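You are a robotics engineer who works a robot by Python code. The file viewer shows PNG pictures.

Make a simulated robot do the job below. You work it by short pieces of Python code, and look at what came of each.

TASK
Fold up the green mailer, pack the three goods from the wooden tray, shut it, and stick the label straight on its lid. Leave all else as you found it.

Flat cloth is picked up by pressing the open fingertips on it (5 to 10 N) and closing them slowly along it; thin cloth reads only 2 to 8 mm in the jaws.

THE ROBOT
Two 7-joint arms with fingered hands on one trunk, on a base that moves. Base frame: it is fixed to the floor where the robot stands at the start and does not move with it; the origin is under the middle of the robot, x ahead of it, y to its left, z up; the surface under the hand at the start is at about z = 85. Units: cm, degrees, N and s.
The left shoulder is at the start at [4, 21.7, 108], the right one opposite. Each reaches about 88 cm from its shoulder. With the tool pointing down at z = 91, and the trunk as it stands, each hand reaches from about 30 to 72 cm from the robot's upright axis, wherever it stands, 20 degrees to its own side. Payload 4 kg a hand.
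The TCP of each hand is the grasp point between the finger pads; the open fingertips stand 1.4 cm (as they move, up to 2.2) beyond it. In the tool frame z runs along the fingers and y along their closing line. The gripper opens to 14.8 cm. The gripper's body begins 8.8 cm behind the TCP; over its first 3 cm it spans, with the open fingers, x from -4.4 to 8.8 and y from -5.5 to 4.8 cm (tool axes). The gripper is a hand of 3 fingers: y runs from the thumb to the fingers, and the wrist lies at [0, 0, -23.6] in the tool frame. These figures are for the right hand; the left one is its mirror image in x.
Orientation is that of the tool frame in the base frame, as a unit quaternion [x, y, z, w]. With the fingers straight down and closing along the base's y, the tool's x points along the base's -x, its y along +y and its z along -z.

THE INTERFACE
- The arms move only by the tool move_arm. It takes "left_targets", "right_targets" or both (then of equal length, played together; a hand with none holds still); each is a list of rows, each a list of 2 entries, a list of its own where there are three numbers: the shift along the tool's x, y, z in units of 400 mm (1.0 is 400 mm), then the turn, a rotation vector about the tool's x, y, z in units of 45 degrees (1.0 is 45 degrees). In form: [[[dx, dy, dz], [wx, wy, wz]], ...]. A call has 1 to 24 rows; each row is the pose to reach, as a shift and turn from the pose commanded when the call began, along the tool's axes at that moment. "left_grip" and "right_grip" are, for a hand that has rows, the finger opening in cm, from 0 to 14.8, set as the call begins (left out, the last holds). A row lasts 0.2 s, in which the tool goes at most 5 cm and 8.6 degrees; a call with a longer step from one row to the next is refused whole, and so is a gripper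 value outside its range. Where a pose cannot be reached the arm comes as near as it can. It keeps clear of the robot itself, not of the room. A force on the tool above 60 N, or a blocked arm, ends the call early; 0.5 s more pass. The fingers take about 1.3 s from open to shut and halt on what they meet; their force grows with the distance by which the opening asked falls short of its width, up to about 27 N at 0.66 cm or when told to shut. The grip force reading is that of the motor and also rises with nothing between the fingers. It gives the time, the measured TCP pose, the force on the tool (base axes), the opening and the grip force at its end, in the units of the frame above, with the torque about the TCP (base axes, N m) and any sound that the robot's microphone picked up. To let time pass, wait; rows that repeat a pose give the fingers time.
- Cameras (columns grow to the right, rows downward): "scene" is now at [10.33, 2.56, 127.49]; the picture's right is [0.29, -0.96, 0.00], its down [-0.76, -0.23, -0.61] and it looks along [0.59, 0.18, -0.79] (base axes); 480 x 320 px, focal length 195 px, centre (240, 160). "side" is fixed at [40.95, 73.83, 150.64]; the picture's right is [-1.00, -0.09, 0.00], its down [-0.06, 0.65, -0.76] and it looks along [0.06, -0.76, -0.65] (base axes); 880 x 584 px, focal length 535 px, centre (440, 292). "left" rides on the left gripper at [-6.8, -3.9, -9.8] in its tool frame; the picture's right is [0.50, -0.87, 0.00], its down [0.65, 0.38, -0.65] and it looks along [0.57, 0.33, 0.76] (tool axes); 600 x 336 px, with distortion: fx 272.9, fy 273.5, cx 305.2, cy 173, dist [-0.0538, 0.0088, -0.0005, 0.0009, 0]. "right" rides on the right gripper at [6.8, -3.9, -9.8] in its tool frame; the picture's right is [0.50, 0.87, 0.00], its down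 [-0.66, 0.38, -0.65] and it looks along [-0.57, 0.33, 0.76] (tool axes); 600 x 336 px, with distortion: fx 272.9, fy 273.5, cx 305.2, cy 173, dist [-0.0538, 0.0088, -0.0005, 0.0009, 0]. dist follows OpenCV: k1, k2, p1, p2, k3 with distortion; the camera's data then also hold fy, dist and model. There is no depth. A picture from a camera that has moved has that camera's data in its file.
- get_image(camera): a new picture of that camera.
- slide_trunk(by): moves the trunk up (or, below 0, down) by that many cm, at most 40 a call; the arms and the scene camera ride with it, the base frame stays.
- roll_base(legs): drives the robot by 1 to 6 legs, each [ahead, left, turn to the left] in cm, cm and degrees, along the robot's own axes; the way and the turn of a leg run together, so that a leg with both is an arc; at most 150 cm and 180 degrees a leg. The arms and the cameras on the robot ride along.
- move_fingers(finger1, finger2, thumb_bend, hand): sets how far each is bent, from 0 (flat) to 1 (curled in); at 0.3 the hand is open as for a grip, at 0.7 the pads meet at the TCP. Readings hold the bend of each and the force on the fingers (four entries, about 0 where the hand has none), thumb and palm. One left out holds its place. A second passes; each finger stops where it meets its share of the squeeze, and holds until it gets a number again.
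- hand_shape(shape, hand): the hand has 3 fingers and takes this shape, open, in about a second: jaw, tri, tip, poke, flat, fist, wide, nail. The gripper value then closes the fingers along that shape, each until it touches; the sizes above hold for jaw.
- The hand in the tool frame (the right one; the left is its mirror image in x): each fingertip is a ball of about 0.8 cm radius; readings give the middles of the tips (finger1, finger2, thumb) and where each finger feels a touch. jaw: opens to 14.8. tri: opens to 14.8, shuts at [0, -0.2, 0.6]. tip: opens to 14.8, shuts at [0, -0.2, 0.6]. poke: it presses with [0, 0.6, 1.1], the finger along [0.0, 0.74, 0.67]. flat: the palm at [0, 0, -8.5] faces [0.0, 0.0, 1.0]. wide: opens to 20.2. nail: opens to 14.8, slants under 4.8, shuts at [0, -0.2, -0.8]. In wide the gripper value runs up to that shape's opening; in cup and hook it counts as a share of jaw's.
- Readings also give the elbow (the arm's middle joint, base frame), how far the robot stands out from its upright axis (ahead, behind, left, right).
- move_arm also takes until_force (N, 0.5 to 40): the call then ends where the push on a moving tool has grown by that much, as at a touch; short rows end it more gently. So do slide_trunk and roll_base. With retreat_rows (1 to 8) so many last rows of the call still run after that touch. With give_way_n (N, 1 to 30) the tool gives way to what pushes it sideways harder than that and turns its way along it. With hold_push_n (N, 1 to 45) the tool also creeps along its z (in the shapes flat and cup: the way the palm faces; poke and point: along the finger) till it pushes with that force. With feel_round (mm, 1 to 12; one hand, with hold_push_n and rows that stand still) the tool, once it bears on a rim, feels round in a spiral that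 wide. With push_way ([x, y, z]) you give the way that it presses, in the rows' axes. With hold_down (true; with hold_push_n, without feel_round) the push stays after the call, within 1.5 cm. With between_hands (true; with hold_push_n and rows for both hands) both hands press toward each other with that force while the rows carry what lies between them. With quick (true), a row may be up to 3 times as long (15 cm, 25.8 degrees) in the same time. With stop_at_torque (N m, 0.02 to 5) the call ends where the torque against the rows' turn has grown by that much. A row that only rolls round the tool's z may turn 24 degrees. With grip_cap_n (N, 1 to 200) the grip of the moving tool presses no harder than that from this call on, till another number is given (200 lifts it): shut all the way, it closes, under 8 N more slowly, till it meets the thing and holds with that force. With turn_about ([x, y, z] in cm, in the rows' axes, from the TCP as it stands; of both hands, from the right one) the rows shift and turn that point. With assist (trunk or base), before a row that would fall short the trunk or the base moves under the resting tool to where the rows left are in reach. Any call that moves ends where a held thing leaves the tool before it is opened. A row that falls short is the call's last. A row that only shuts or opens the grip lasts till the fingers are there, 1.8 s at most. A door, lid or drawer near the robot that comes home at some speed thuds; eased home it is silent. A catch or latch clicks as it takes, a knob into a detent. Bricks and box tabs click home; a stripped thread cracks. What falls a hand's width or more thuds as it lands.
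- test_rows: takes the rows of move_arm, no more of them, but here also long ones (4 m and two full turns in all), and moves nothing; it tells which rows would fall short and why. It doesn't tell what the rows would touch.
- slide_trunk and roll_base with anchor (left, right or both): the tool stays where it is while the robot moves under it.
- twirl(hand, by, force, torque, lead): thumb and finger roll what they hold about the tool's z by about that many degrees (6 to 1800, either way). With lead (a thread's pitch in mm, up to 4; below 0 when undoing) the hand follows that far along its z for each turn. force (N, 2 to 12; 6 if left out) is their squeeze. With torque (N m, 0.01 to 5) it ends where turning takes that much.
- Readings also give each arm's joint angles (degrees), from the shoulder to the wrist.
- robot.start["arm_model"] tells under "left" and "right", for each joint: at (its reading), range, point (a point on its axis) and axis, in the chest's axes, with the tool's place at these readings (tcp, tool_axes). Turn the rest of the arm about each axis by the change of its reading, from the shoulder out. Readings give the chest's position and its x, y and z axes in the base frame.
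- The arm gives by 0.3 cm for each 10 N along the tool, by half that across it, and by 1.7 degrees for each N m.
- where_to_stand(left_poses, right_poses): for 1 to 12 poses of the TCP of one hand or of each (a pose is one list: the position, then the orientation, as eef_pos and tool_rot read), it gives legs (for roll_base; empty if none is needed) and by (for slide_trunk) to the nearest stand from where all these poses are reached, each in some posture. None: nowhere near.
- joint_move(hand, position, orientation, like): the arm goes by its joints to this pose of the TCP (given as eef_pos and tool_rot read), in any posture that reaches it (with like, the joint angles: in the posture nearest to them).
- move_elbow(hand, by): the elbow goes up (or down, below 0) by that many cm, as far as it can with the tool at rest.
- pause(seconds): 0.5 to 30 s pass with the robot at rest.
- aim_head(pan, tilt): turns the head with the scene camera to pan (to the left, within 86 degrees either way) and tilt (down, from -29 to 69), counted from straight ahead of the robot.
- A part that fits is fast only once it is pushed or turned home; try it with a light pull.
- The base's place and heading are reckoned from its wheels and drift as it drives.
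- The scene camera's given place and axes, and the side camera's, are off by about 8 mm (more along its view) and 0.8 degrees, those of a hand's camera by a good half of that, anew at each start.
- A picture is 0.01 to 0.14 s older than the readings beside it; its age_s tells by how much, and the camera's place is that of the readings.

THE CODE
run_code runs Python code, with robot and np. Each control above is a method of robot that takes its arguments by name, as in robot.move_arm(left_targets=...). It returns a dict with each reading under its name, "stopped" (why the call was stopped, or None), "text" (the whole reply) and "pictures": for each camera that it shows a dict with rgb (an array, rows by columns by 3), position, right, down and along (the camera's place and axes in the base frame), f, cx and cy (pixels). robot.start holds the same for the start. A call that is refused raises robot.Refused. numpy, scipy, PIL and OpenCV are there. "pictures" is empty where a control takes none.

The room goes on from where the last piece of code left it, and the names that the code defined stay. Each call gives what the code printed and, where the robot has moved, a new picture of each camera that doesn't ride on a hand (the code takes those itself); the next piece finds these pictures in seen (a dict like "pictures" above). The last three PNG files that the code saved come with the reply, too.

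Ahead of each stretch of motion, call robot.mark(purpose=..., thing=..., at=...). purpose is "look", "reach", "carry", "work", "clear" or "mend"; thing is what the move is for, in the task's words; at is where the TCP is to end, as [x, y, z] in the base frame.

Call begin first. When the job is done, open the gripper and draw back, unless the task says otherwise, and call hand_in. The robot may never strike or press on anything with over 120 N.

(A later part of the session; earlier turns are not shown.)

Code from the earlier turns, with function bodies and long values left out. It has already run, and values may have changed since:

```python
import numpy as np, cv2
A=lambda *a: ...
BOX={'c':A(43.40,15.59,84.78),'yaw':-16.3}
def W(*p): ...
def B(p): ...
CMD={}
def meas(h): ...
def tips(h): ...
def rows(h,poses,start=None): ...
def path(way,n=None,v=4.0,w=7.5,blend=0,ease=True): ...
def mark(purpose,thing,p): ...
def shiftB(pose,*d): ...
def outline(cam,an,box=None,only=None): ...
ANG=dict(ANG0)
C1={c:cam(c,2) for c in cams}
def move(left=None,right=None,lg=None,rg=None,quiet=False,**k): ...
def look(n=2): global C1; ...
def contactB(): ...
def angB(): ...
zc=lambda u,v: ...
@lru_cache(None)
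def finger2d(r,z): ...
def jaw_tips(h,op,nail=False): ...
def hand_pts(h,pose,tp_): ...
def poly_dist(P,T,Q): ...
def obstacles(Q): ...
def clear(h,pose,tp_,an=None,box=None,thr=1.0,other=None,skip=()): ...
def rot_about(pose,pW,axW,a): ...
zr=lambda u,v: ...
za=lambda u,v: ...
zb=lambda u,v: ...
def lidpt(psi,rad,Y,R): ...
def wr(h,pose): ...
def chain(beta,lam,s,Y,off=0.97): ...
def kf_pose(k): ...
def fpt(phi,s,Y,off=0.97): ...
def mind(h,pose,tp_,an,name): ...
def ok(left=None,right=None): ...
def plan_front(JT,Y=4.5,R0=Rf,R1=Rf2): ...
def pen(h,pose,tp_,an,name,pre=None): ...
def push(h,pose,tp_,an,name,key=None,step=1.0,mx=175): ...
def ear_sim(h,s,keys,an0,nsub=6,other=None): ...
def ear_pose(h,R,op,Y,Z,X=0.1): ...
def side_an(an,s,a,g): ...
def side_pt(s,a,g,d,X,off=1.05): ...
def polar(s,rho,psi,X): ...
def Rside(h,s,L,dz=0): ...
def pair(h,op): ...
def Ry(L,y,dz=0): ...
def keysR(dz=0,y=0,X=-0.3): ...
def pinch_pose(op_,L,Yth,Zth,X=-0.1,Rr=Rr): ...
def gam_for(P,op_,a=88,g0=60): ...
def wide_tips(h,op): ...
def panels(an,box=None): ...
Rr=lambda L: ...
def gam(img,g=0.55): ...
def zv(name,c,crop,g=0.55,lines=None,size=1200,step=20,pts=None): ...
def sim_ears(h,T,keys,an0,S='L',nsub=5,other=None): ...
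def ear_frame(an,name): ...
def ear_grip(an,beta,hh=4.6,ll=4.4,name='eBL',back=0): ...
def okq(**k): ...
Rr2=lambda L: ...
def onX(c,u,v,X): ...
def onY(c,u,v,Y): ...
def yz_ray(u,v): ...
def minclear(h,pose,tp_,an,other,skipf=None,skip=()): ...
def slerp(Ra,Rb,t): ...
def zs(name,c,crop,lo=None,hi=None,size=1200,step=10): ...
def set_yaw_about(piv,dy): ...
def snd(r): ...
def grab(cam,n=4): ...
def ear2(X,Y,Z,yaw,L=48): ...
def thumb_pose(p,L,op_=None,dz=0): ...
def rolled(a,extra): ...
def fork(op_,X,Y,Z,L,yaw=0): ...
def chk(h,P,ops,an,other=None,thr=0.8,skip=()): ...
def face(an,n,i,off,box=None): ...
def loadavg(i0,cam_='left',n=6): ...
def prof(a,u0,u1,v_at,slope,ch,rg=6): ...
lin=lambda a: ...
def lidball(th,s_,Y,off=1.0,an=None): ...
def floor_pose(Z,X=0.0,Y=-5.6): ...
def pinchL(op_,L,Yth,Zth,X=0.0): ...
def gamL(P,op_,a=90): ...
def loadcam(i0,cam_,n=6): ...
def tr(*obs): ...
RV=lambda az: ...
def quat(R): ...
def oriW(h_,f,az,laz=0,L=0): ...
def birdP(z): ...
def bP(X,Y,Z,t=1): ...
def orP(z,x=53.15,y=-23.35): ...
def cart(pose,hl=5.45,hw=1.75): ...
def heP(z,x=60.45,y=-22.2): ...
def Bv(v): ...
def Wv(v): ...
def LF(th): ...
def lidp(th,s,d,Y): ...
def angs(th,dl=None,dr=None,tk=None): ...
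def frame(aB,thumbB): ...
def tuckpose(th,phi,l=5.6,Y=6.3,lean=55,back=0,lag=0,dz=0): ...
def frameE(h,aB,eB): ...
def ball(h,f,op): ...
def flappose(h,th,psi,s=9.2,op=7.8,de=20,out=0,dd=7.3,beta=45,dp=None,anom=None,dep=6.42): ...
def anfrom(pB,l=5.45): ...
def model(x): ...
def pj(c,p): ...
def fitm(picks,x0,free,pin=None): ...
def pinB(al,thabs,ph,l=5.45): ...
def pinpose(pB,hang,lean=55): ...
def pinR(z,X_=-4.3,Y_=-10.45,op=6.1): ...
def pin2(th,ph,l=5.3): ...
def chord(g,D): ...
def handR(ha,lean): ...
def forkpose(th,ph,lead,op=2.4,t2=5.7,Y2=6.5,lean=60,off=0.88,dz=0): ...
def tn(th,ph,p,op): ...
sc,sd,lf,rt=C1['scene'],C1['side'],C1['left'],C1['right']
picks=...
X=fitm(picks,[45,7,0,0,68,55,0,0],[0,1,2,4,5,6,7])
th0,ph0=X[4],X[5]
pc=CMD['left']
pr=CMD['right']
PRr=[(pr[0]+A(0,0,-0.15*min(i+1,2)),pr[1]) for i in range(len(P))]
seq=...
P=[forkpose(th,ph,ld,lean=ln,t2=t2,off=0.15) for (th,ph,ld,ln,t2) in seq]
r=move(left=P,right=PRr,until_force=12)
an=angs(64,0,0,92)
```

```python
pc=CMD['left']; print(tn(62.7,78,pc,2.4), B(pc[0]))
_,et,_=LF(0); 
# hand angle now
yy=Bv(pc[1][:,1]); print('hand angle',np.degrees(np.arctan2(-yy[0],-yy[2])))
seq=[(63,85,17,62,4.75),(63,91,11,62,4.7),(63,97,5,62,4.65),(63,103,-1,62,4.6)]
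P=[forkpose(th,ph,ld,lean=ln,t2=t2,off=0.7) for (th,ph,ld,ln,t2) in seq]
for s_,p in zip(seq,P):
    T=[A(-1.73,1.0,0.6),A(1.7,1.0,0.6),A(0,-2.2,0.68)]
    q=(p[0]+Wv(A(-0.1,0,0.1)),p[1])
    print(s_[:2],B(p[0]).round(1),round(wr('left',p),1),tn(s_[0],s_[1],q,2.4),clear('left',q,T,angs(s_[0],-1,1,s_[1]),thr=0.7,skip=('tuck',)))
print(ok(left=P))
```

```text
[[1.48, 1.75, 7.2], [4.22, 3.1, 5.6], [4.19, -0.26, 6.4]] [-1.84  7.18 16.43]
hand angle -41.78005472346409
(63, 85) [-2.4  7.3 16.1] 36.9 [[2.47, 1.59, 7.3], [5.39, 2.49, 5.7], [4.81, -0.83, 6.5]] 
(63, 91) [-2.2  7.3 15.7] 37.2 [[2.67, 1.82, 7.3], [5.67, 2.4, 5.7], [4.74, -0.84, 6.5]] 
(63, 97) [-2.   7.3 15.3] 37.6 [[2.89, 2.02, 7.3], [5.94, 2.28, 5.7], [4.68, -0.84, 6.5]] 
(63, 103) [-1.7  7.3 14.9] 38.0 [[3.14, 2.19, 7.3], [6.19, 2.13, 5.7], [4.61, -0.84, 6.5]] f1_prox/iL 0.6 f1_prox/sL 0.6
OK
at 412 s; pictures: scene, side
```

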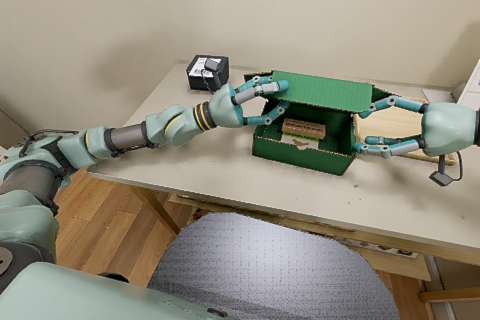

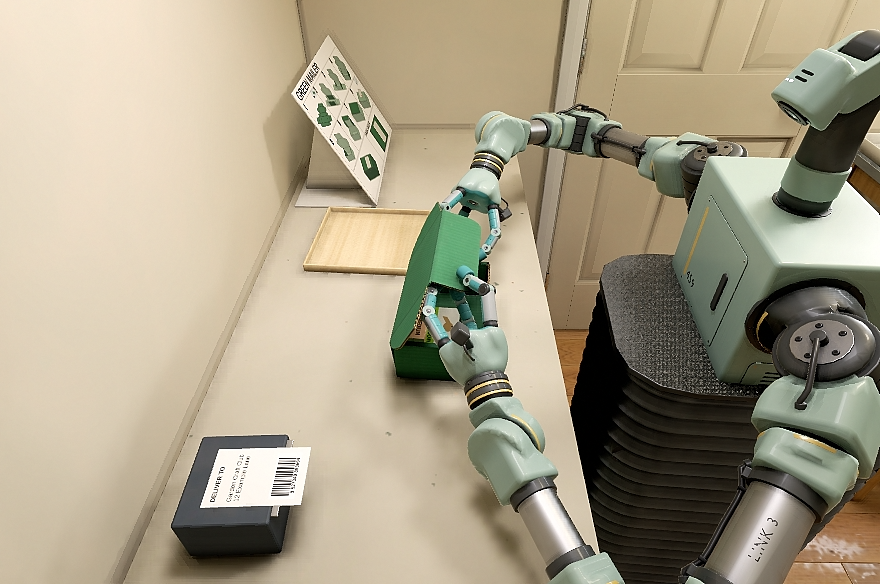

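```python
seq=[(62.7,84,19,63.5,4.2),(62.7,90,12,65,4.15),(62.7,96,5,66.5,4.1),(62.7,102,-2,68,4.05)]
P=[forkpose(th,ph,ld,lean=ln,t2=t2,off=0.26) for (th,ph,ld,ln,t2) in seq]
for s_,p in zip(seq,P):
    T=[A(-1.73,1.0,0.6),A(1.7,1.0,0.6),A(0,-2.2,0.68)]
    q=(p[0]+Wv(A(-0.1,0,0.1)),p[1])
    print(s_[:2],B(p[0]).round(1),round(wr('left',p),1),clear('left',q,T,angs(s_[0],-1,1,s_[1]),thr=1.0,skip=('tuck',)))
r=move(left=P,until_force=8)
print(r['left_fingertips'],r['left_moment'],r['right_ft_force'])
look(2)
an=angs(62.5,0,0,100)
zv('/tmp/a_side.png',C1['side'],(380,190,500,390),0.6,step=10,lines=outline(C1['side'],an,only=['lid','tuck','dL','dR','F']))
zv('/tmp/a_left.png',C1['left'],(0,0,600,336),0.7,lines=outline(C1['left'],an,only=['lid','tuck','dL','dR','F']),step=50)
```

```text
(62.7, 84) [-1.8  7.3 16. ] 38.1 f0_mid/dL 0.4 f0_dist/lid 0.4 f0_mid/lid 0.4 f0_dist/dL 0.5
(62.7, 90) [-1.6  7.3 15.6] 38.5 f0_mid/dL 0.3 f0_mid/lid 0.3 f0_dist/lid 0.4 f0_dist/dL 0.5
(62.7, 96) [-1.4  7.3 15.2] 39.1 f0_mid/dL 0.2 f0_mid/lid 0.3 f0_dist/lid 0.3 f0_dist/dL 0.4
(62.7, 102) [-1.1  7.3 14.9] 39.6 f0_mid/dL 0.1 f0_mid/lid 0.1 f0_dist/lid 0.2 f0_dist/dL 0.4 f0_prox/dL 0.9
t 413.9 stopped: None
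  left tcpB [-1.17  7.38 14.71] F_B [-1.   -0.11  2.9 ] open 2.45 gf 0.0 ff [0.0, 0.0, 0.0, 0.1, 2.5, 0.0] q [64.5, 56.0, -78.8, 117.9, -138.1, -22.3, 8.3]
     tipsB [[0.89, 7.5, 15.02], [-1.6, 6.19, 13.09], [-2.18, 6.82, 16.47]]
  + left_touch : [None, None, [0.23, -1.45, 0.46]]
  + left joints allow a turn about the tool's z of : [200.0, -180.0]
   left err [-0.06  0.07 -0.19] 0.4 elbow [21.45, 59.23, 96.69]
[[-1.74, 0.99, 0.57], [1.67, 1.03, 0.61], [-0.02, -2.01, 0.61]] [-0.03, -0.02, -0.03] [-0.6, -0.1, 0.3]
at 414 s; pictures: scene, side, a_side.png, a_left.png
```

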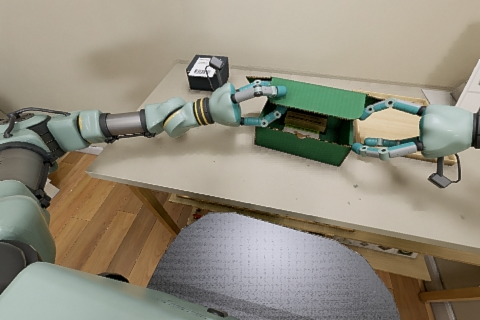

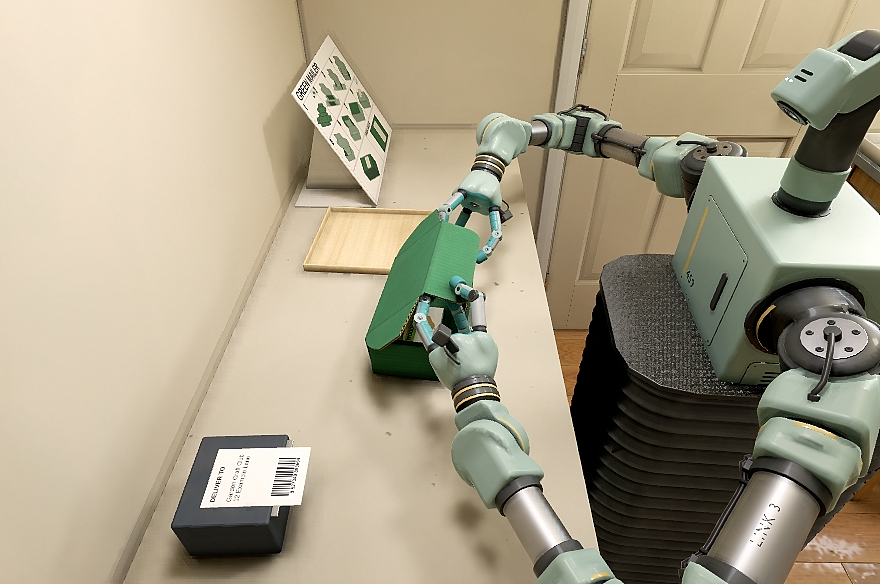

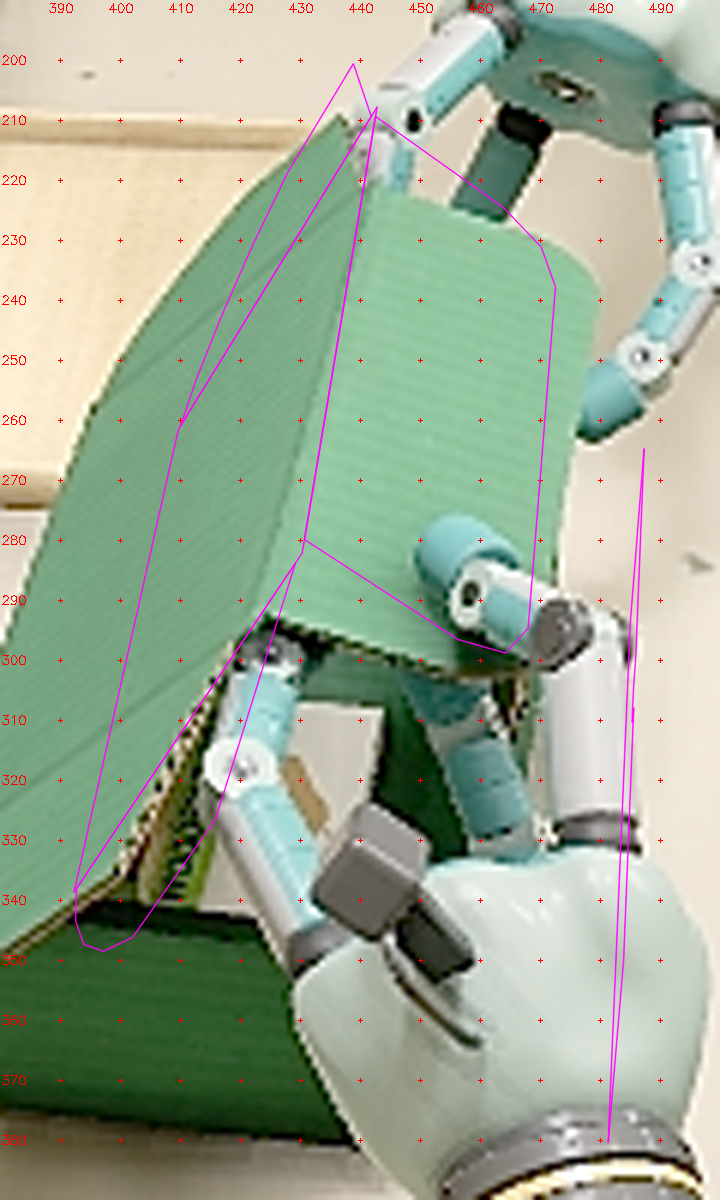

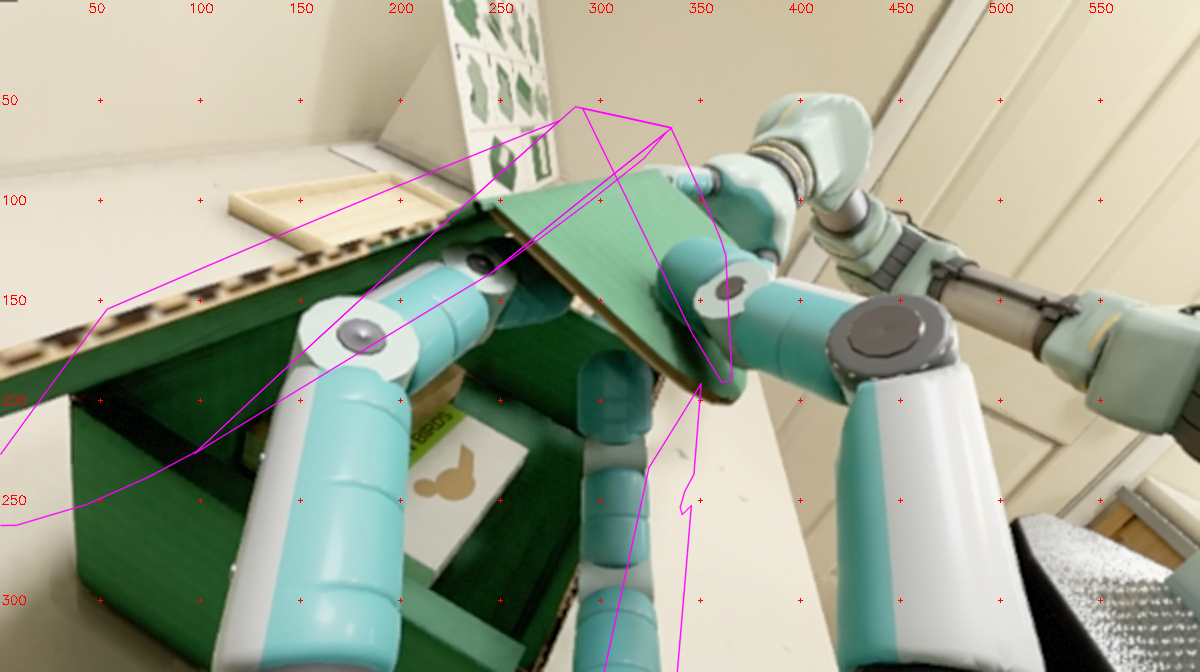

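```python
look(3)
zv('/tmp/a_side.png',C1['side'],(355,195,495,390),0.6,step=10)
zv('/tmp/a_scene.png',C1['scene'],(235,60,415,180),0.7,step=10)
zv('/tmp/a_right.png',C1['right'],(100,0,500,336),0.6,step=20)
print(r['right_eef_pos'],B(A(*r['right_eef_pos'])),B(CMD['right'][0]),[B(t).round(1) for t in tips('right')])
```

```text
[44.1, -5.36, 93.79] [ -1.34 -12.64   8.79] [ -1.17 -12.53   9.39] [array([ -4.9, -11. ,   8.2]), array([  1.2, -11. ,  11.3]), array([  0.2, -14.6,   5.8])]
at 414 s; pictures: a_side.png, a_scene.png, a_right.png
```

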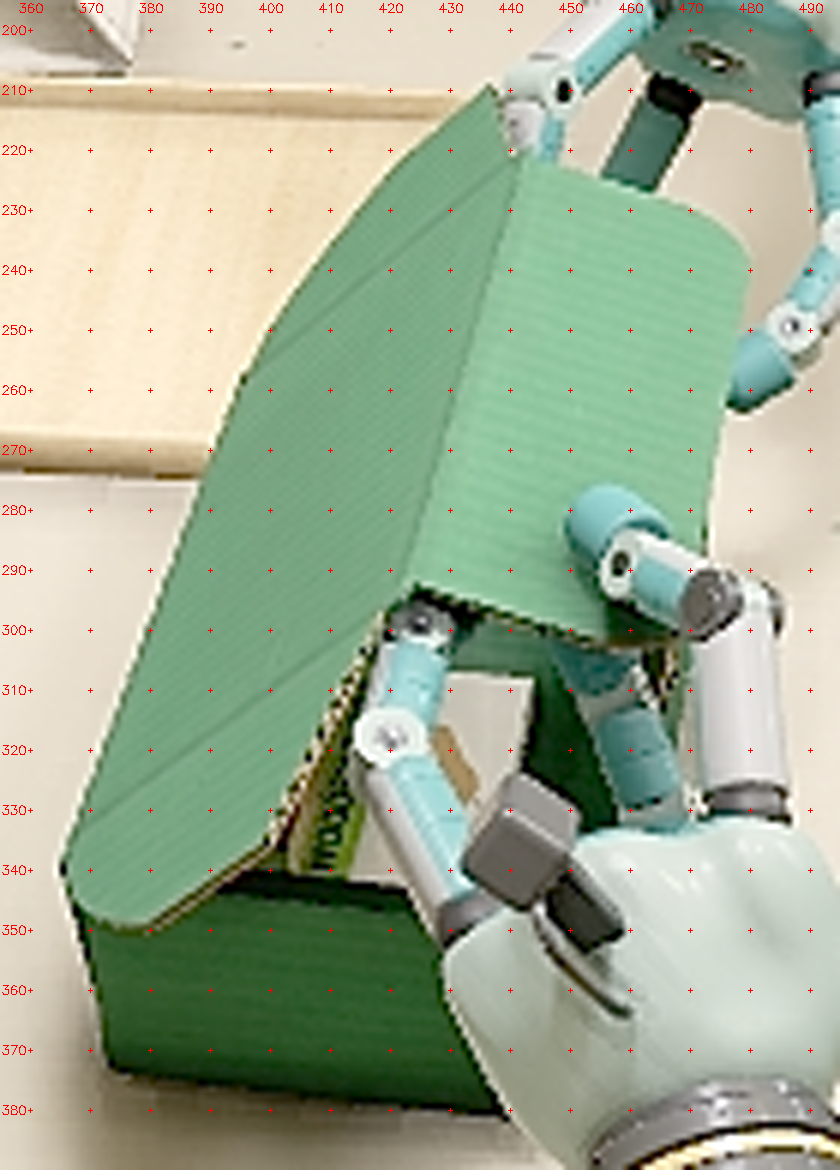

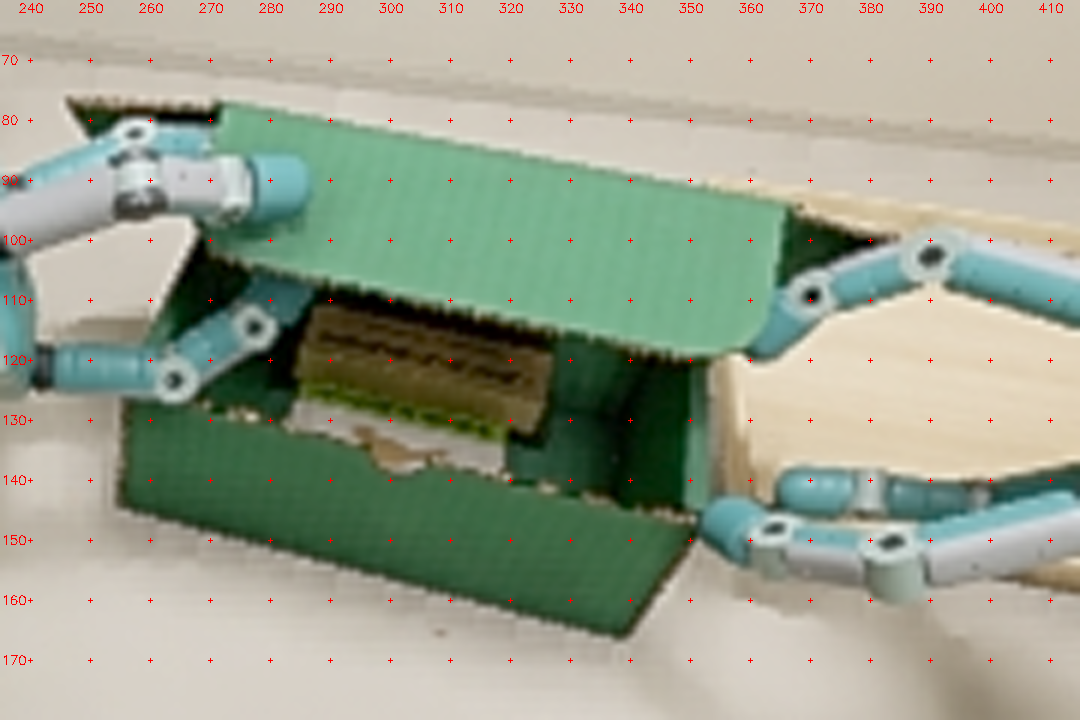

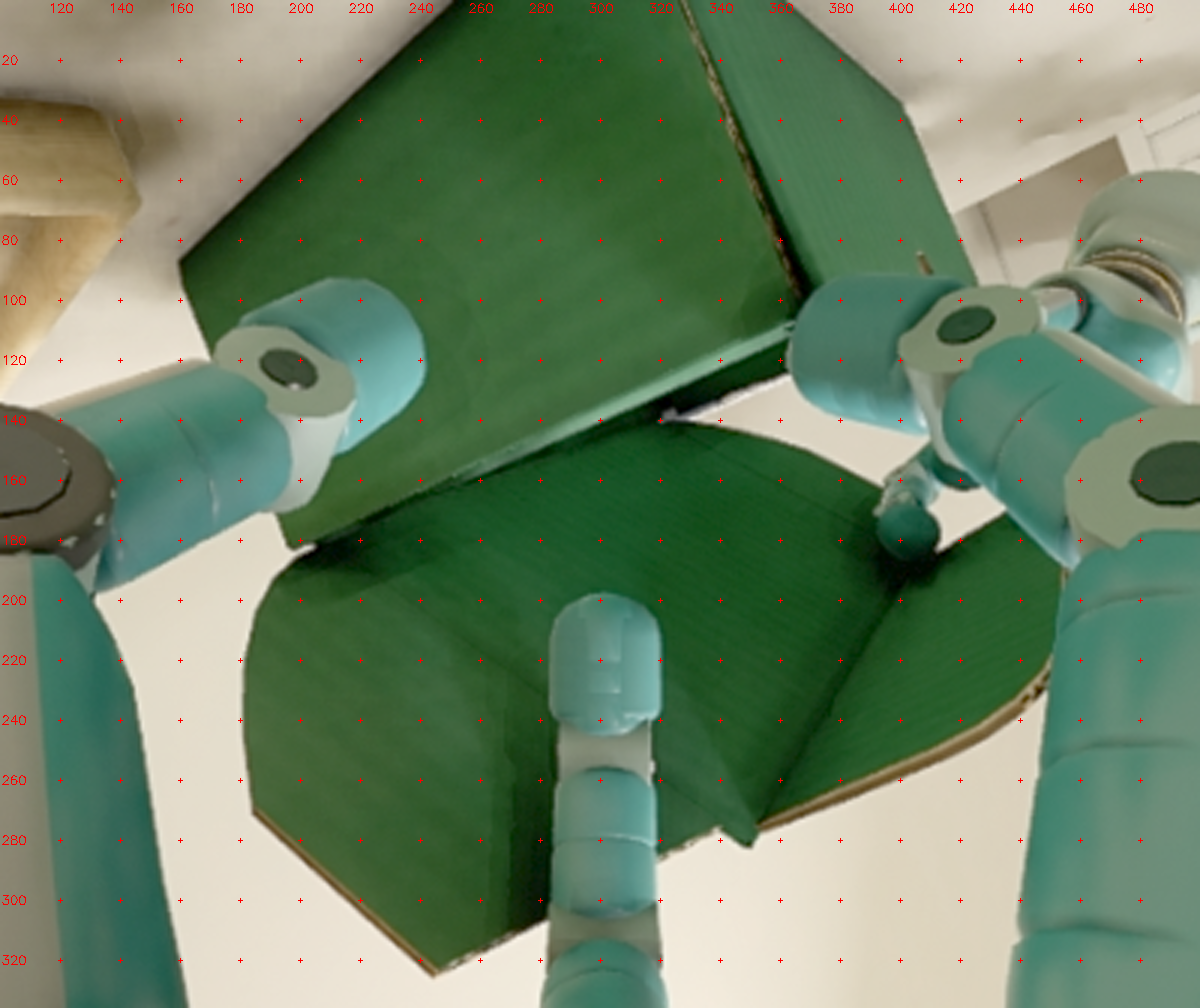

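```python
sc,sd,lf,rt=C1['scene'],C1['side'],C1['left'],C1['right']
picks=[(sc,'ftopR',(352,146.5)),(sc,'fbotL',(254.5,144.5)),(sc,'fbotR',(339,166.3)),(sc,'flL',(245.7,76.5)),(sc,'lidcR',(368.5,94)),
(sd,'bbotL',(372.5,373.5)),(sd,'flR',(437,209)),(sd,'tcL',(424,292)),(sd,'tcR',(443,221.5)),(sd,'ttR',(478,234)),(sd,'flL',(400,336)),
(rt,'bbotR',(159.5,87.5)),(rt,'fbotL',(401,34)),(rt,'fl2R',(184,270)),(rt,'flR',(244.5,325)),(rt,'lidcR',(350,282)),(lf,'lidcL',(240,102)),(lf,'tcR',(329,85))]
X=fitm(picks,[48,7,-2,0,48,70,0,0],[0,1,2,4,5,6,7])
BOX['c']=A(X[0],X[1],85.); BOX['yaw']=float(X[2]); th0,ph0=X[4],X[5]
print(tn(th0,ph0,meas('left'),2.4),[B(t).round(2) for t in tips('left')])
an=angs(th0,X[6],X[7],ph0)
print(clear('left',meas('left'),wide_tips('left',2.4),an,thr=1.5,skip=('tuck',)))
print(clear('right',meas('right'),wide_tips('right',6.1),an,thr=1.5),[B(t).round(2) for t in tips('right')])
print('bbotR',model(X)['bbotR'],'fbotR',model(X)['fbotR'])
```

```text
x [48.92  7.29 -3.64  0.   46.03 61.05 -1.59  0.78] res [-0.28, 0.05, 0.12, 0.13, -0.2, -0.05, -0.24, -0.06, -0.24, 0.1, -0.09, -0.02, 0.26, 0.1, 0.11, 0.03, 0.07, -0.06, -0.2, -0.08, 0.16, -0.22, -0.32, 0.22, -0.0, -0.06, -0.06, 0.14, 0.07, 0.24, -0.03, 0.2, 0.03, 0.01, -0.25, 0.03]
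[[1.37, 1.48, 7.0], [4.28, 2.7, 5.6], [3.95, -0.69, 6.2]] [array([-2.87,  7.3 , 15.02]), array([-5.29,  5.85, 13.09]), array([-5.9 ,  6.45, 16.47])]
f0_dist/lid 0.5 f0_mid/dL 0.5 f0_mid/lid 0.5 f0_dist/dL 0.6 f0_tip/lid 1.1 f1_prox/oL 1.2 f1_mid/F 1.5
f1_mid/dR -0.1 f0_tip/oR 0.3 f0_tip/F 0.6 f0_tip/sR 0.6 f0_tip/eFR 0.7 f0_dist/oR 0.8 f1_prox/dR 1.0 f0_dist/F 1.1 f1_dist/dR 1.1 f0_tip/iR 1.1 f0_dist/sR 1.2 f0_dist/eFR 1.2 [array([ -7.68, -11.45,   8.22]), array([ -1.6, -11.2,  11.3]), array([ -2.4 , -14.81,   5.78])]
bbotR [55.11 -4.03 85.  ] fbotR [41.4  -3.06 85.  ]
at 414 s; pictures: none, as the robot has not moved
```

```python
CMD['right']=meas('right')
pc=CMD['left']; print(B(pc[0]),B(meas('left')[0]))
seq=[(49,58.5,24,68,4.0,0.75),(53,55,23,67,4.05,0.8),(57,51,22,66,4.15,0.85),(61,47,21,65,4.25,0.9),(65,43,20,64,4.35,0.9),(69,39,19,63,4.45,0.95),(72,35,18,62,4.5,1.0)]
PL=[forkpose(th,ph,ld,lean=ln,t2=t2,off=o,Y2=6.3+0.05*i) for i,(th,ph,ld,ln,t2,o) in enumerate(seq)]
PL=[(p[0],slerp(pc[1],p[1],min(1,(i+1)/1.0))) for i,p in enumerate(PL)]
from scipy.spatial.transform import Rotation as Ro
prev=pc
for s_,p in zip(seq,PL):
    print(s_[:2],B(p[0]).round(1),round(np.degrees(Ro.from_matrix(prev[1].T@p[1]).magnitude()),1),round(wr('left',p),1),tn(s_[0],s_[1],p,2.4),clear('left',p,wide_tips('left',2.4),angs(s_[0],-1,1,s_[1]),thr=0.7,skip=('tuck',))); prev=p
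for be in (0,20,40):
  for h in ('left','right'):
    for (th,psi,dd) in [(68,0,7.3),(68,50,7.3),(68,95,7.3),(55,95,6.95),(40,95,6.95)]:
        p=flappose(h,th,psi,dd=dd,beta=be)
        T=[B(p[0]+p[1]@ball(h,f,7.8)).round(1).tolist() for f in range(3)]
        if h=='left': print(be,th,psi,'a',Bv(-p[1][:,2]).round(2),'wr',round(wr(h,p),1),round(wr('right',flappose('right',th,psi,dd=dd,beta=be)),1),T,clear(h,p,wide_tips(h,7.8),angs(th,psi,None,37),thr=0.6))
```

```text
[-4.86  7.   14.9 ] [-4.92  7.06 14.71]
(49, 58.5) [-4.6  7.1 15.5] 4.9 40.5 [[1.31, 1.34, 6.9], [4.25, 2.64, 5.7], [4.0, -0.75, 6.3]] f0_mid/lid 0.3 f0_mid/dL 0.3 f0_dist/lid 0.3 f0_dist/dL 0.6
(53, 55) [-4.2  7.2 16.6] 8.6 39.4 [[1.41, 1.34, 7.0], [4.35, 2.58, 5.7], [4.05, -0.8, 6.4]] f0_dist/lid 0.5 f0_mid/dL 0.5 f0_mid/lid 0.5 f0_dist/dL 0.7
(57, 51) [-3.7  7.2 17.7] 9.1 38.5 [[1.56, 1.34, 7.1], [4.49, 2.52, 5.7], [4.15, -0.85, 6.4]] 
(61, 47) [-3.1  7.2 18.7] 9.1 38.1 [[1.71, 1.34, 7.2], [4.64, 2.46, 5.7], [4.25, -0.9, 6.5]] 
(65, 43) [-2.4  7.3 19.8] 9.1 38.1 [[1.86, 1.39, 7.3], [4.79, 2.45, 5.7], [4.35, -0.9, 6.5]] 
(69, 39) [-1.6  7.3 20.8] 9.1 38.7 [[2.01, 1.38, 7.3], [4.93, 2.39, 5.8], [4.45, -0.95, 6.6]] 
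(72, 35) [-0.8  7.4 21.6] 8.1 39.6 [[2.12, 1.38, 7.4], [5.03, 2.33, 5.8], [4.5, -1.0, 6.6]] 
0 68 0 a [0.14 0.76 0.64] wr 64.7 61.7 [[4.0, 17.1, 16.1], [10.8, 13.5, 18.9], [11.2, 18.7, 12.6]] f0_tip/dL 0.1 f0_dist/dL 0.4
0 68 50 a [0.14 0.76 0.64] wr 59.5 56.6 [[-0.5, 14.8, 14.3], [6.2, 11.2, 17.0], [6.6, 16.4, 10.8]] f0_tip/dL 0.1 f0_dist/dL 0.4
0 68 95 a [0.14 0.76 0.64] wr 57.3 54.5 [[-1.9, 10.2, 13.7], [4.9, 6.6, 16.5], [5.3, 11.8, 10.2]] f0_tip/dL 0.1 f1_tip/lid 0.3 f0_dist/dL 0.5
0 55 95 a [0.1  0.75 0.65] wr 54.8 52.1 [[-3.1, 10.2, 11.5], [2.6, 6.0, 15.5], [4.8, 11.0, 9.4]] f1_tip/lid -0.0 f0_tip/dL 0.1 f1_dist/lid 0.4 f2_tip/dL 0.4 f0_dist/dL 0.5 f2_tip/lid 0.6
0 40 95 a [0.03 0.79 0.61] wr 51.9 49.1 [[-3.8, 10.2, 8.7], [0.7, 6.0, 14.1], [4.4, 10.3, 8.2]] f2_tip/dL -0.2 f2_tip/sL -0.2 f2_tip/oL -0.1 f2_tip/iL -0.1 f2_dist/sL -0.0 f2_dist/oL -0.0 f1_tip/lid -0.0 f0_tip/dL 0.1 f2_tip/eBL 0.2 f2_dist/dL 0.2 f2_dist/iL 0.3 f0_tip/sL 0.3 f0_tip/iL 0.4 f2_tip/lid 0.4 f0_tip/oL 0.4 f1_dist/lid 0.4 f2_dist/eBL 0.4 f2_dist/lid 0.5 f0_dist/sL 0.5 f0_dist/oL 0.5 f0_dist/dL 0.6
20 68 0 a [0.05 0.79 0.61] wr 62.8 59.7 [[4.0, 17.1, 16.1], [10.3, 13.7, 20.0], [11.6, 18.5, 13.6]] f0_tip/dL 0.1 f0_dist/dL 0.4
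20 68 50 a [0.05 0.79 0.61] wr 57.6 54.5 [[-0.5, 14.8, 14.3], [5.8, 11.4, 18.2], [7.1, 16.2, 11.7]] f0_tip/dL 0.1 f0_dist/dL 0.4
20 68 95 a [0.05 0.79 0.61] wr 55.3 52.4 [[-1.9, 10.2, 13.7], [4.4, 6.9, 17.6], [5.7, 11.7, 11.2]] f0_tip/dL 0.2 f1_tip/lid 0.3 f0_dist/dL 0.6 f1_dist/lid 0.6
20 55 95 a [0.02 0.8  0.6 ] wr 52.8 50.0 [[-3.1, 10.2, 11.5], [1.8, 6.3, 16.7], [5.0, 10.7, 10.7]] f1_tip/lid -0.0 f2_tip/dL 0.1 f2_tip/lid 0.1 f0_tip/dL 0.2 f1_dist/lid 0.3 f2_dist/dL 0.5 f2_dist/lid 0.5 f0_dist/dL 0.6
20 40 95 a [-0.02  0.84  0.54] wr 50.6 47.7 [[-3.8, 10.2, 8.7], [-0.4, 6.3, 15.0], [4.3, 9.9, 9.5]] f2_tip/dL -0.7 f2_tip/lid -0.6 f2_dist/dL -0.3 f2_dist/lid -0.3 f1_tip/lid -0.0 f0_tip/dL 0.2 f1_dist/lid 0.3 f0_tip/sL 0.3 f0_tip/iL 0.4 f0_tip/oL 0.4 f0_dist/oL 0.4 f0_dist/sL 0.4
40 68 0 a [-0.05  0.84  0.53] wr 60.6 57.4 [[4.0, 17.1, 16.1], [9.9, 14.3, 21.0], [11.8, 18.6, 14.4]] f0_tip/dL 0.1 f0_dist/dL 0.4
40 68 50 a [-0.05  0.84  0.53] wr 55.3 52.3 [[-0.5, 14.8, 14.3], [5.4, 12.0, 19.2], [7.3, 16.3, 12.5]] f0_tip/dL 0.1 f0_dist/dL 0.4
40 68 95 a [-0.05  0.84  0.53] wr 52.9 50.0 [[-1.9, 10.2, 13.7], [4.0, 7.5, 18.6], [5.9, 11.8, 12.0]] f0_tip/dL 0.2 f1_tip/lid 0.3 f1_dist/lid 0.5 f0_dist/dL 0.6
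40 55 95 a [-0.06  0.87  0.49] wr 50.9 47.9 [[-3.1, 10.2, 11.5], [1.1, 7.0, 17.8], [5.0, 10.7, 11.7]] f1_tip/lid -0.1 f0_tip/dL 0.2 f1_dist/lid 0.2 f2_tip/dL 0.3 f2_tip/lid 0.3 f1_dist/tuck 0.3 f1_tip/tuck 0.4
40 40 95 a [-0.05  0.9   0.43] wr 49.6 46.6 [[-3.8, 10.2, 8.7], [-1.4, 7.0, 15.8], [4.2, 9.8, 10.6]] f2_tip/dL -0.5 f2_tip/lid -0.5 f1_tip/lid -0.1 f2_dist/dL -0.0 f2_dist/lid -0.0 f0_tip/dL 0.2 f1_dist/lid 0.2 f0_tip/sL 0.3 f0_dist/oL 0.3 f0_dist/sL 0.3 f0_tip/iL 0.3 f0_tip/oL 0.3 f1_tip/tuck 0.4 f1_dist/tuck 0.4 f0_dist/iL 0.5
at 414 s; pictures: none, as the robot has not moved
```

```python
ts=np.linspace(0,1,9)[1:]
seq=[(46+26*t,61-26*t,24-6*t,68-6*t,3.95+0.55*t,0.7+0.3*t) for t in ts]
PL=[forkpose(th,ph,ld,lean=ln,t2=t2,off=o,Y2=6.25+0.04*i) for i,(th,ph,ld,ln,t2,o) in enumerate(seq)]
RS=flappose('right',66,0,out=3.6,beta=20); LS=flappose('left',66,0,out=3.6,beta=20)
pr=CMD['right']
wayR=[pr,(W(*(B(pr[0])+A(-0.6,-4,0.3))),pr[1]),(W(-1.5,-22.5,12.5),slerp(pr[1],RS[1],0.4)),(W(4,-23,16),slerp(pr[1],RS[1],0.8)),RS]
PR=path(wayR,n=12,blend=1.5)
pe=PL[-1]
PL2=path([pe,shiftB(pe,0,0,0) if 0 else (pe[0]-pe[1][:,2]*4.5,pe[1])],n=2,ease=False)
PL=PL+PL2
PR=path(wayR,n=len(PL),blend=1.5)
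print(ok(PL,PR))
ths=[s[0] for s in seq]+[68,68]
for p,th in zip(PR,ths): print(B(p[0]).round(1),round(wr('right',p),1),clear('right',p,wide_tips('right',6.1),angs(th-3,0,0,45),thr=1.0))
prev=pc
print([round(np.degrees(Ro.from_matrix(a[1].T@b[1]).magnitude()),1) for a,b in zip([pc]+PL[:-1],PL)],[round(np.degrees(Ro.from_matrix(a[1].T@b[1]).magnitude()),1) for a,b in zip([pr]+PR[:-1],PR)],[round(np.linalg.norm(a[0]-b[0]),1) for a,b in zip([pr]+PR[:-1],PR)])
```

```text
OK
[ -4.2 -14.3   8.9] 38.9 f1_mid/dR 0.4
[ -4.4 -16.7   9.2] 39.5 
[ -3.6 -18.8  10.2] 41.8 
[ -2.5 -20.7  11.4] 44.5 
[ -1.2 -22.3  12.6] 47.3 
[  0.8 -22.7  14. ] 50.5 
[  2.9 -22.9  15.3] 53.6 
[  5.1 -22.4  16.3] 56.4 
[  7.2 -21.3  16.8] 58.7 
[  8.4 -20.7  17.1] 60.0 
[np.float64(6.1), np.float64(7.3), np.float64(7.3), np.float64(7.3), np.float64(7.3), np.float64(7.3), np.float64(7.3), np.float64(7.3), np.float64(0.0), np.float64(0.0)] [np.float64(0.0), np.float64(0.4), np.float64(2.8), np.float64(3.3), np.float64(3.5), np.float64(3.7), np.float64(3.6), np.float64(3.1), np.float64(2.3), np.float64(1.3)] [np.float64(1.4), np.float64(2.5), np.float64(2.4), np.float64(2.5), np.float64(2.4), np.float64(2.5), np.float64(2.5), np.float64(2.4), np.float64(2.5), np.float64(1.4)]
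at 414 s; pictures: scene, side
```

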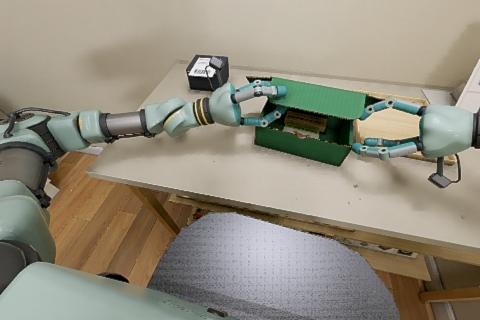

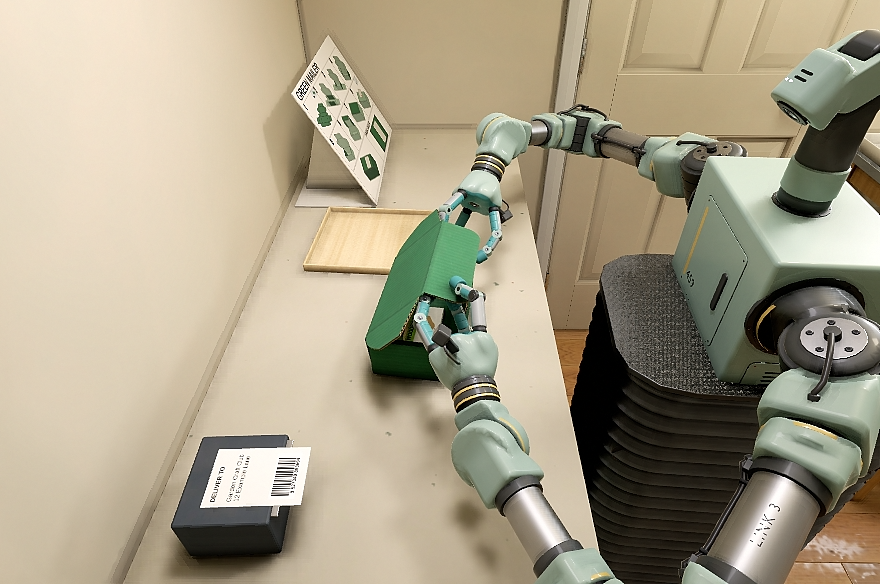

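```python
mark('clear','tuck flap of the mailer',PL[-1][0])
r=move(left=PL,right=PR)
look(3)
an=angs(66,0,0,37)
zv('/tmp/a_side.png',C1['side'],(355,175,505,390),0.6,step=10)
zv('/tmp/a_scene.png',C1['scene'],(230,40,420,180),0.7,step=10)
zv('/tmp/a_right.png',C1['right'],(0,0,600,336),0.6,step=50,lines=outline(C1['right'],an,only=['lid','tuck','dL','dR','F']))
```

```text
t 416.5 stopped: None
  left tcpB [-2.82 11.18 22.13] F_B [ 0.73 -0.45  0.  ] open 2.45 gf 0.0 ff [0.0, 0.1, 0.0, 0.0, 0.0, 0.0] q [131.6, 54.9, -136.1, 119.6, -124.4, -19.9, 73.8]
     tipsB [[-1.45, 11.49, 20.59], [-4.28, 9.85, 21.57], [-1.85, 10.65, 23.92]]
  right tcpB [  8.24 -20.7   17.08] F_B [-0.12  0.29 -0.5 ] open 6.22 gf 0.1 ff [0.0, 0.0, 0.1, 0.1, 0.0, 0.1] q [91.1, 43.1, -67.5, 57.6, -87.8, 112.4, 37.7]
     tipsB [[4.35, -20.83, 16.17], [9.54, -18.05, 19.6], [10.72, -21.9, 14.33]]
  + left joints allow a turn about the tool's z of : [280.0, -110.0]
  + right joints allow a turn about the tool's z of : [130.0, -210.0]
   left err [ 0.03 -0.1  -0.17] 0.8 elbow [19.01, 59.31, 119.34]
   right err [-0.13 -0.01 -0.05] 0.2 elbow [28.68, -35.55, 107.69]
at 416 s; pictures: scene, side, a_side.png, a_scene.png, a_right.png
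```

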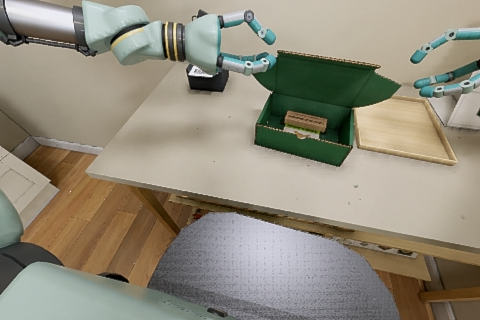

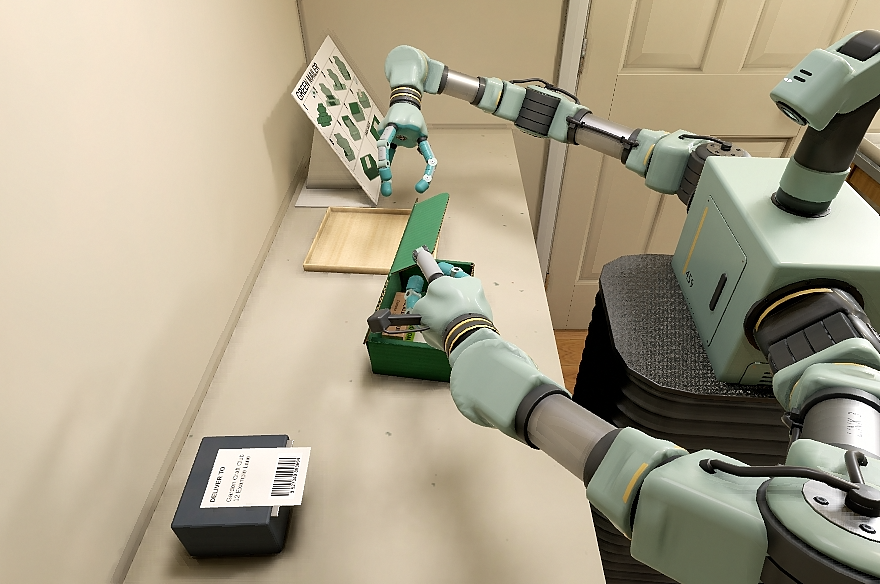

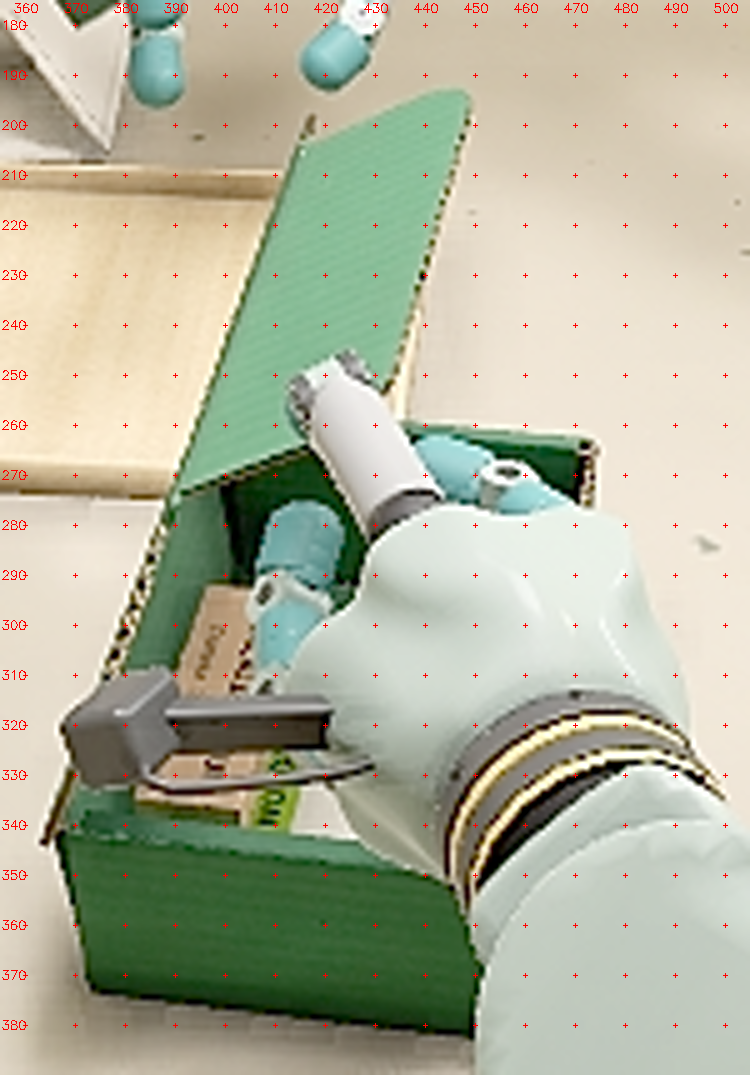

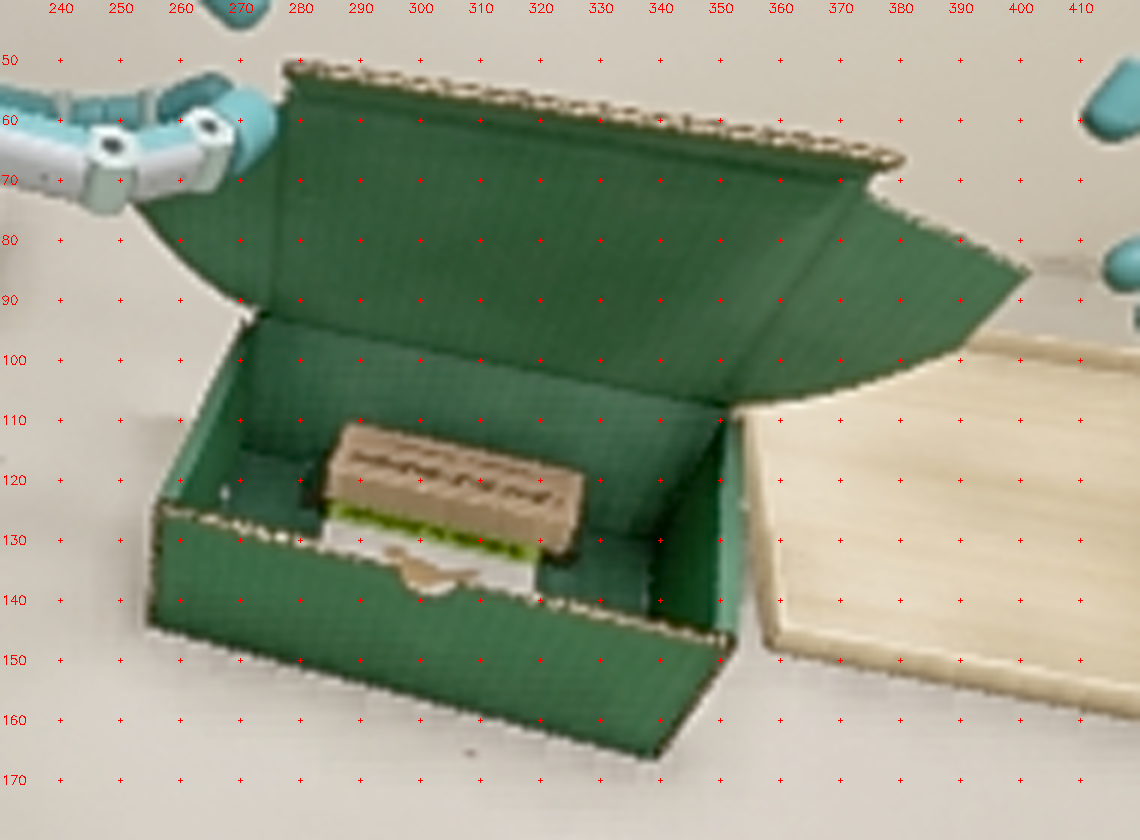

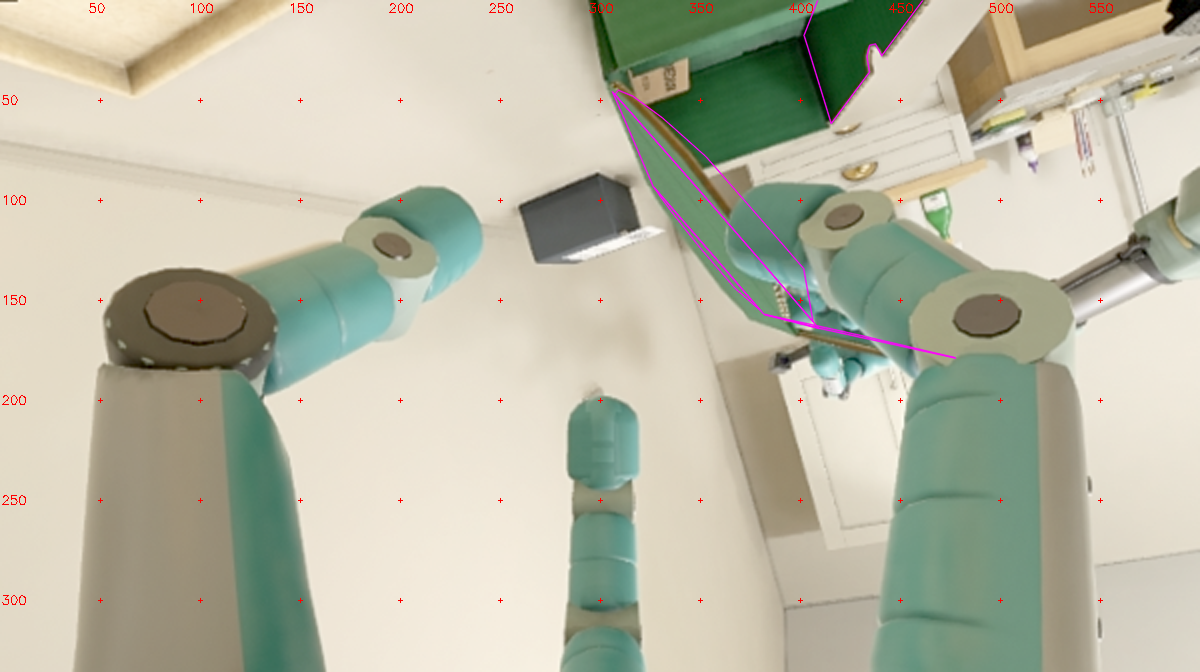

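```python
sc,sd,lf,rt=C1['scene'],C1['side'],C1['left'],C1['right']
picks=[(sc,'ftopR',(352.3,146.5)),(sc,'ftopL',(256,123.7)),(sc,'fbotL',(254.5,144.3)),(sc,'fbotR',(339,166.3)),(sc,'flR',(401.5,85)),(sc,'ttR',(380,67)),(sc,'ttL',(278,51.5)),(sc,'lidcR',(375,69.5)),
(sd,'bbotL',(372.5,373.5)),(sd,'flR',(417,198)),(sd,'tcL',(389.5,274.5)),(sd,'tcR',(415.5,204)),(sd,'ttR',(447.5,193.5)),(sd,'ftopR',(474,263.5)),
(rt,'ftopL',(415,61.5)),(rt,'lidcR',(397,165.5)),(rt,'lidcL',(375,160))]
X=fitm(picks,[48.9,7.3,-3.6,0,72,44,0,0],[0,1,2,4,5,7])
BOX['c']=A(X[0],X[1],85.); BOX['yaw']=float(X[2]); TH,PH=X[4],X[5]
ANG.update(angs(TH,-1,X[7],PH))
LS=flappose('left',TH,0,out=3.6,beta=20)
pl=CMD['left']
wayL=[pl,(W(-2.5,17.5,21.3),slerp(pl[1],LS[1],0.2)),(W(1.5,22.5,19.5),slerp(pl[1],LS[1],0.6)),LS]
PL=path(wayL,blend=2); print(len(PL),robot.test_rows(left_targets=rows('left',PL))['text'])
chk('left',PL,[7.8]*len(PL),ANG,thr=1.2)
```

```text
x [49.01  7.16 -3.86  0.   69.83 41.35  0.    0.25] res [-0.23, 0.07, 0.18, 0.27, 0.22, 0.14, -0.09, -0.02, 0.16, -0.11, -0.41, -0.17, -0.01, 0.1, -0.07, -0.12, -0.19, -0.15, 0.25, -0.25, 0.26, -0.23, 0.08, -0.01, -0.1, -0.1, -0.41, 0.12, -0.04, 0.14, 0.24, 0.45, 0.2, 0.11]
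17 left hand would fall short: row 7, 8, 9, 10, 11, 12, 13, 14, 15, 16, 17 (row 7: joint 3, 5 at its end (1 is at the shoulder); short by 1.1 cm and 8.0 degrees; another posture of the arm reaches the last pose; with assist the robot looks for a place from which the rows are in reach)
left fingertips at the last pose, as now bent (base frame): [[57.4, 27.2, 101.3], [60.0, 25.6, 102.8], [60.6, 27.6, 100.1]]
0 [-2.9 12.4 22.1] 7.8 wr 39.1 
1 [-2.8 14.3 21.8] 7.8 wr 39.8 
2 [-2.6 16.2 21.5] 7.8 wr 40.8 
3 [-2.3 17.7 21.2] 7.8 wr 41.9 
4 [-1.7 18.5 20.9] 7.8 wr 43.2 
5 [-1.1 19.3 20.6] 7.8 wr 44.5 
6 [-0.4 20.1 20.4] 7.8 wr 46.1 
7 [ 0.2 20.9 20.1] 7.8 wr 47.7 
8 [ 0.8 21.6 19.8] 7.8 wr 49.4 
9 [ 1.5 22.3 19.5] 7.8 wr 51.2 
10 [ 2.5 22.3 19.2] 7.8 wr 53.1 
11 [ 3.7 22.  18.8] 7.8 wr 55.1 
12 [ 4.9 21.7 18.4] 7.8 wr 57.1 
13 [ 6.  21.4 18. ] 7.8 wr 59.2 
14 [ 7.2 21.2 17.7] 7.8 wr 61.3 
15 [ 8.4 20.9 17.3] 7.8 wr 63.3 
16 [ 9.  20.7 17.1] 7.8 wr 64.5
at 416 s; pictures: scene, side
```

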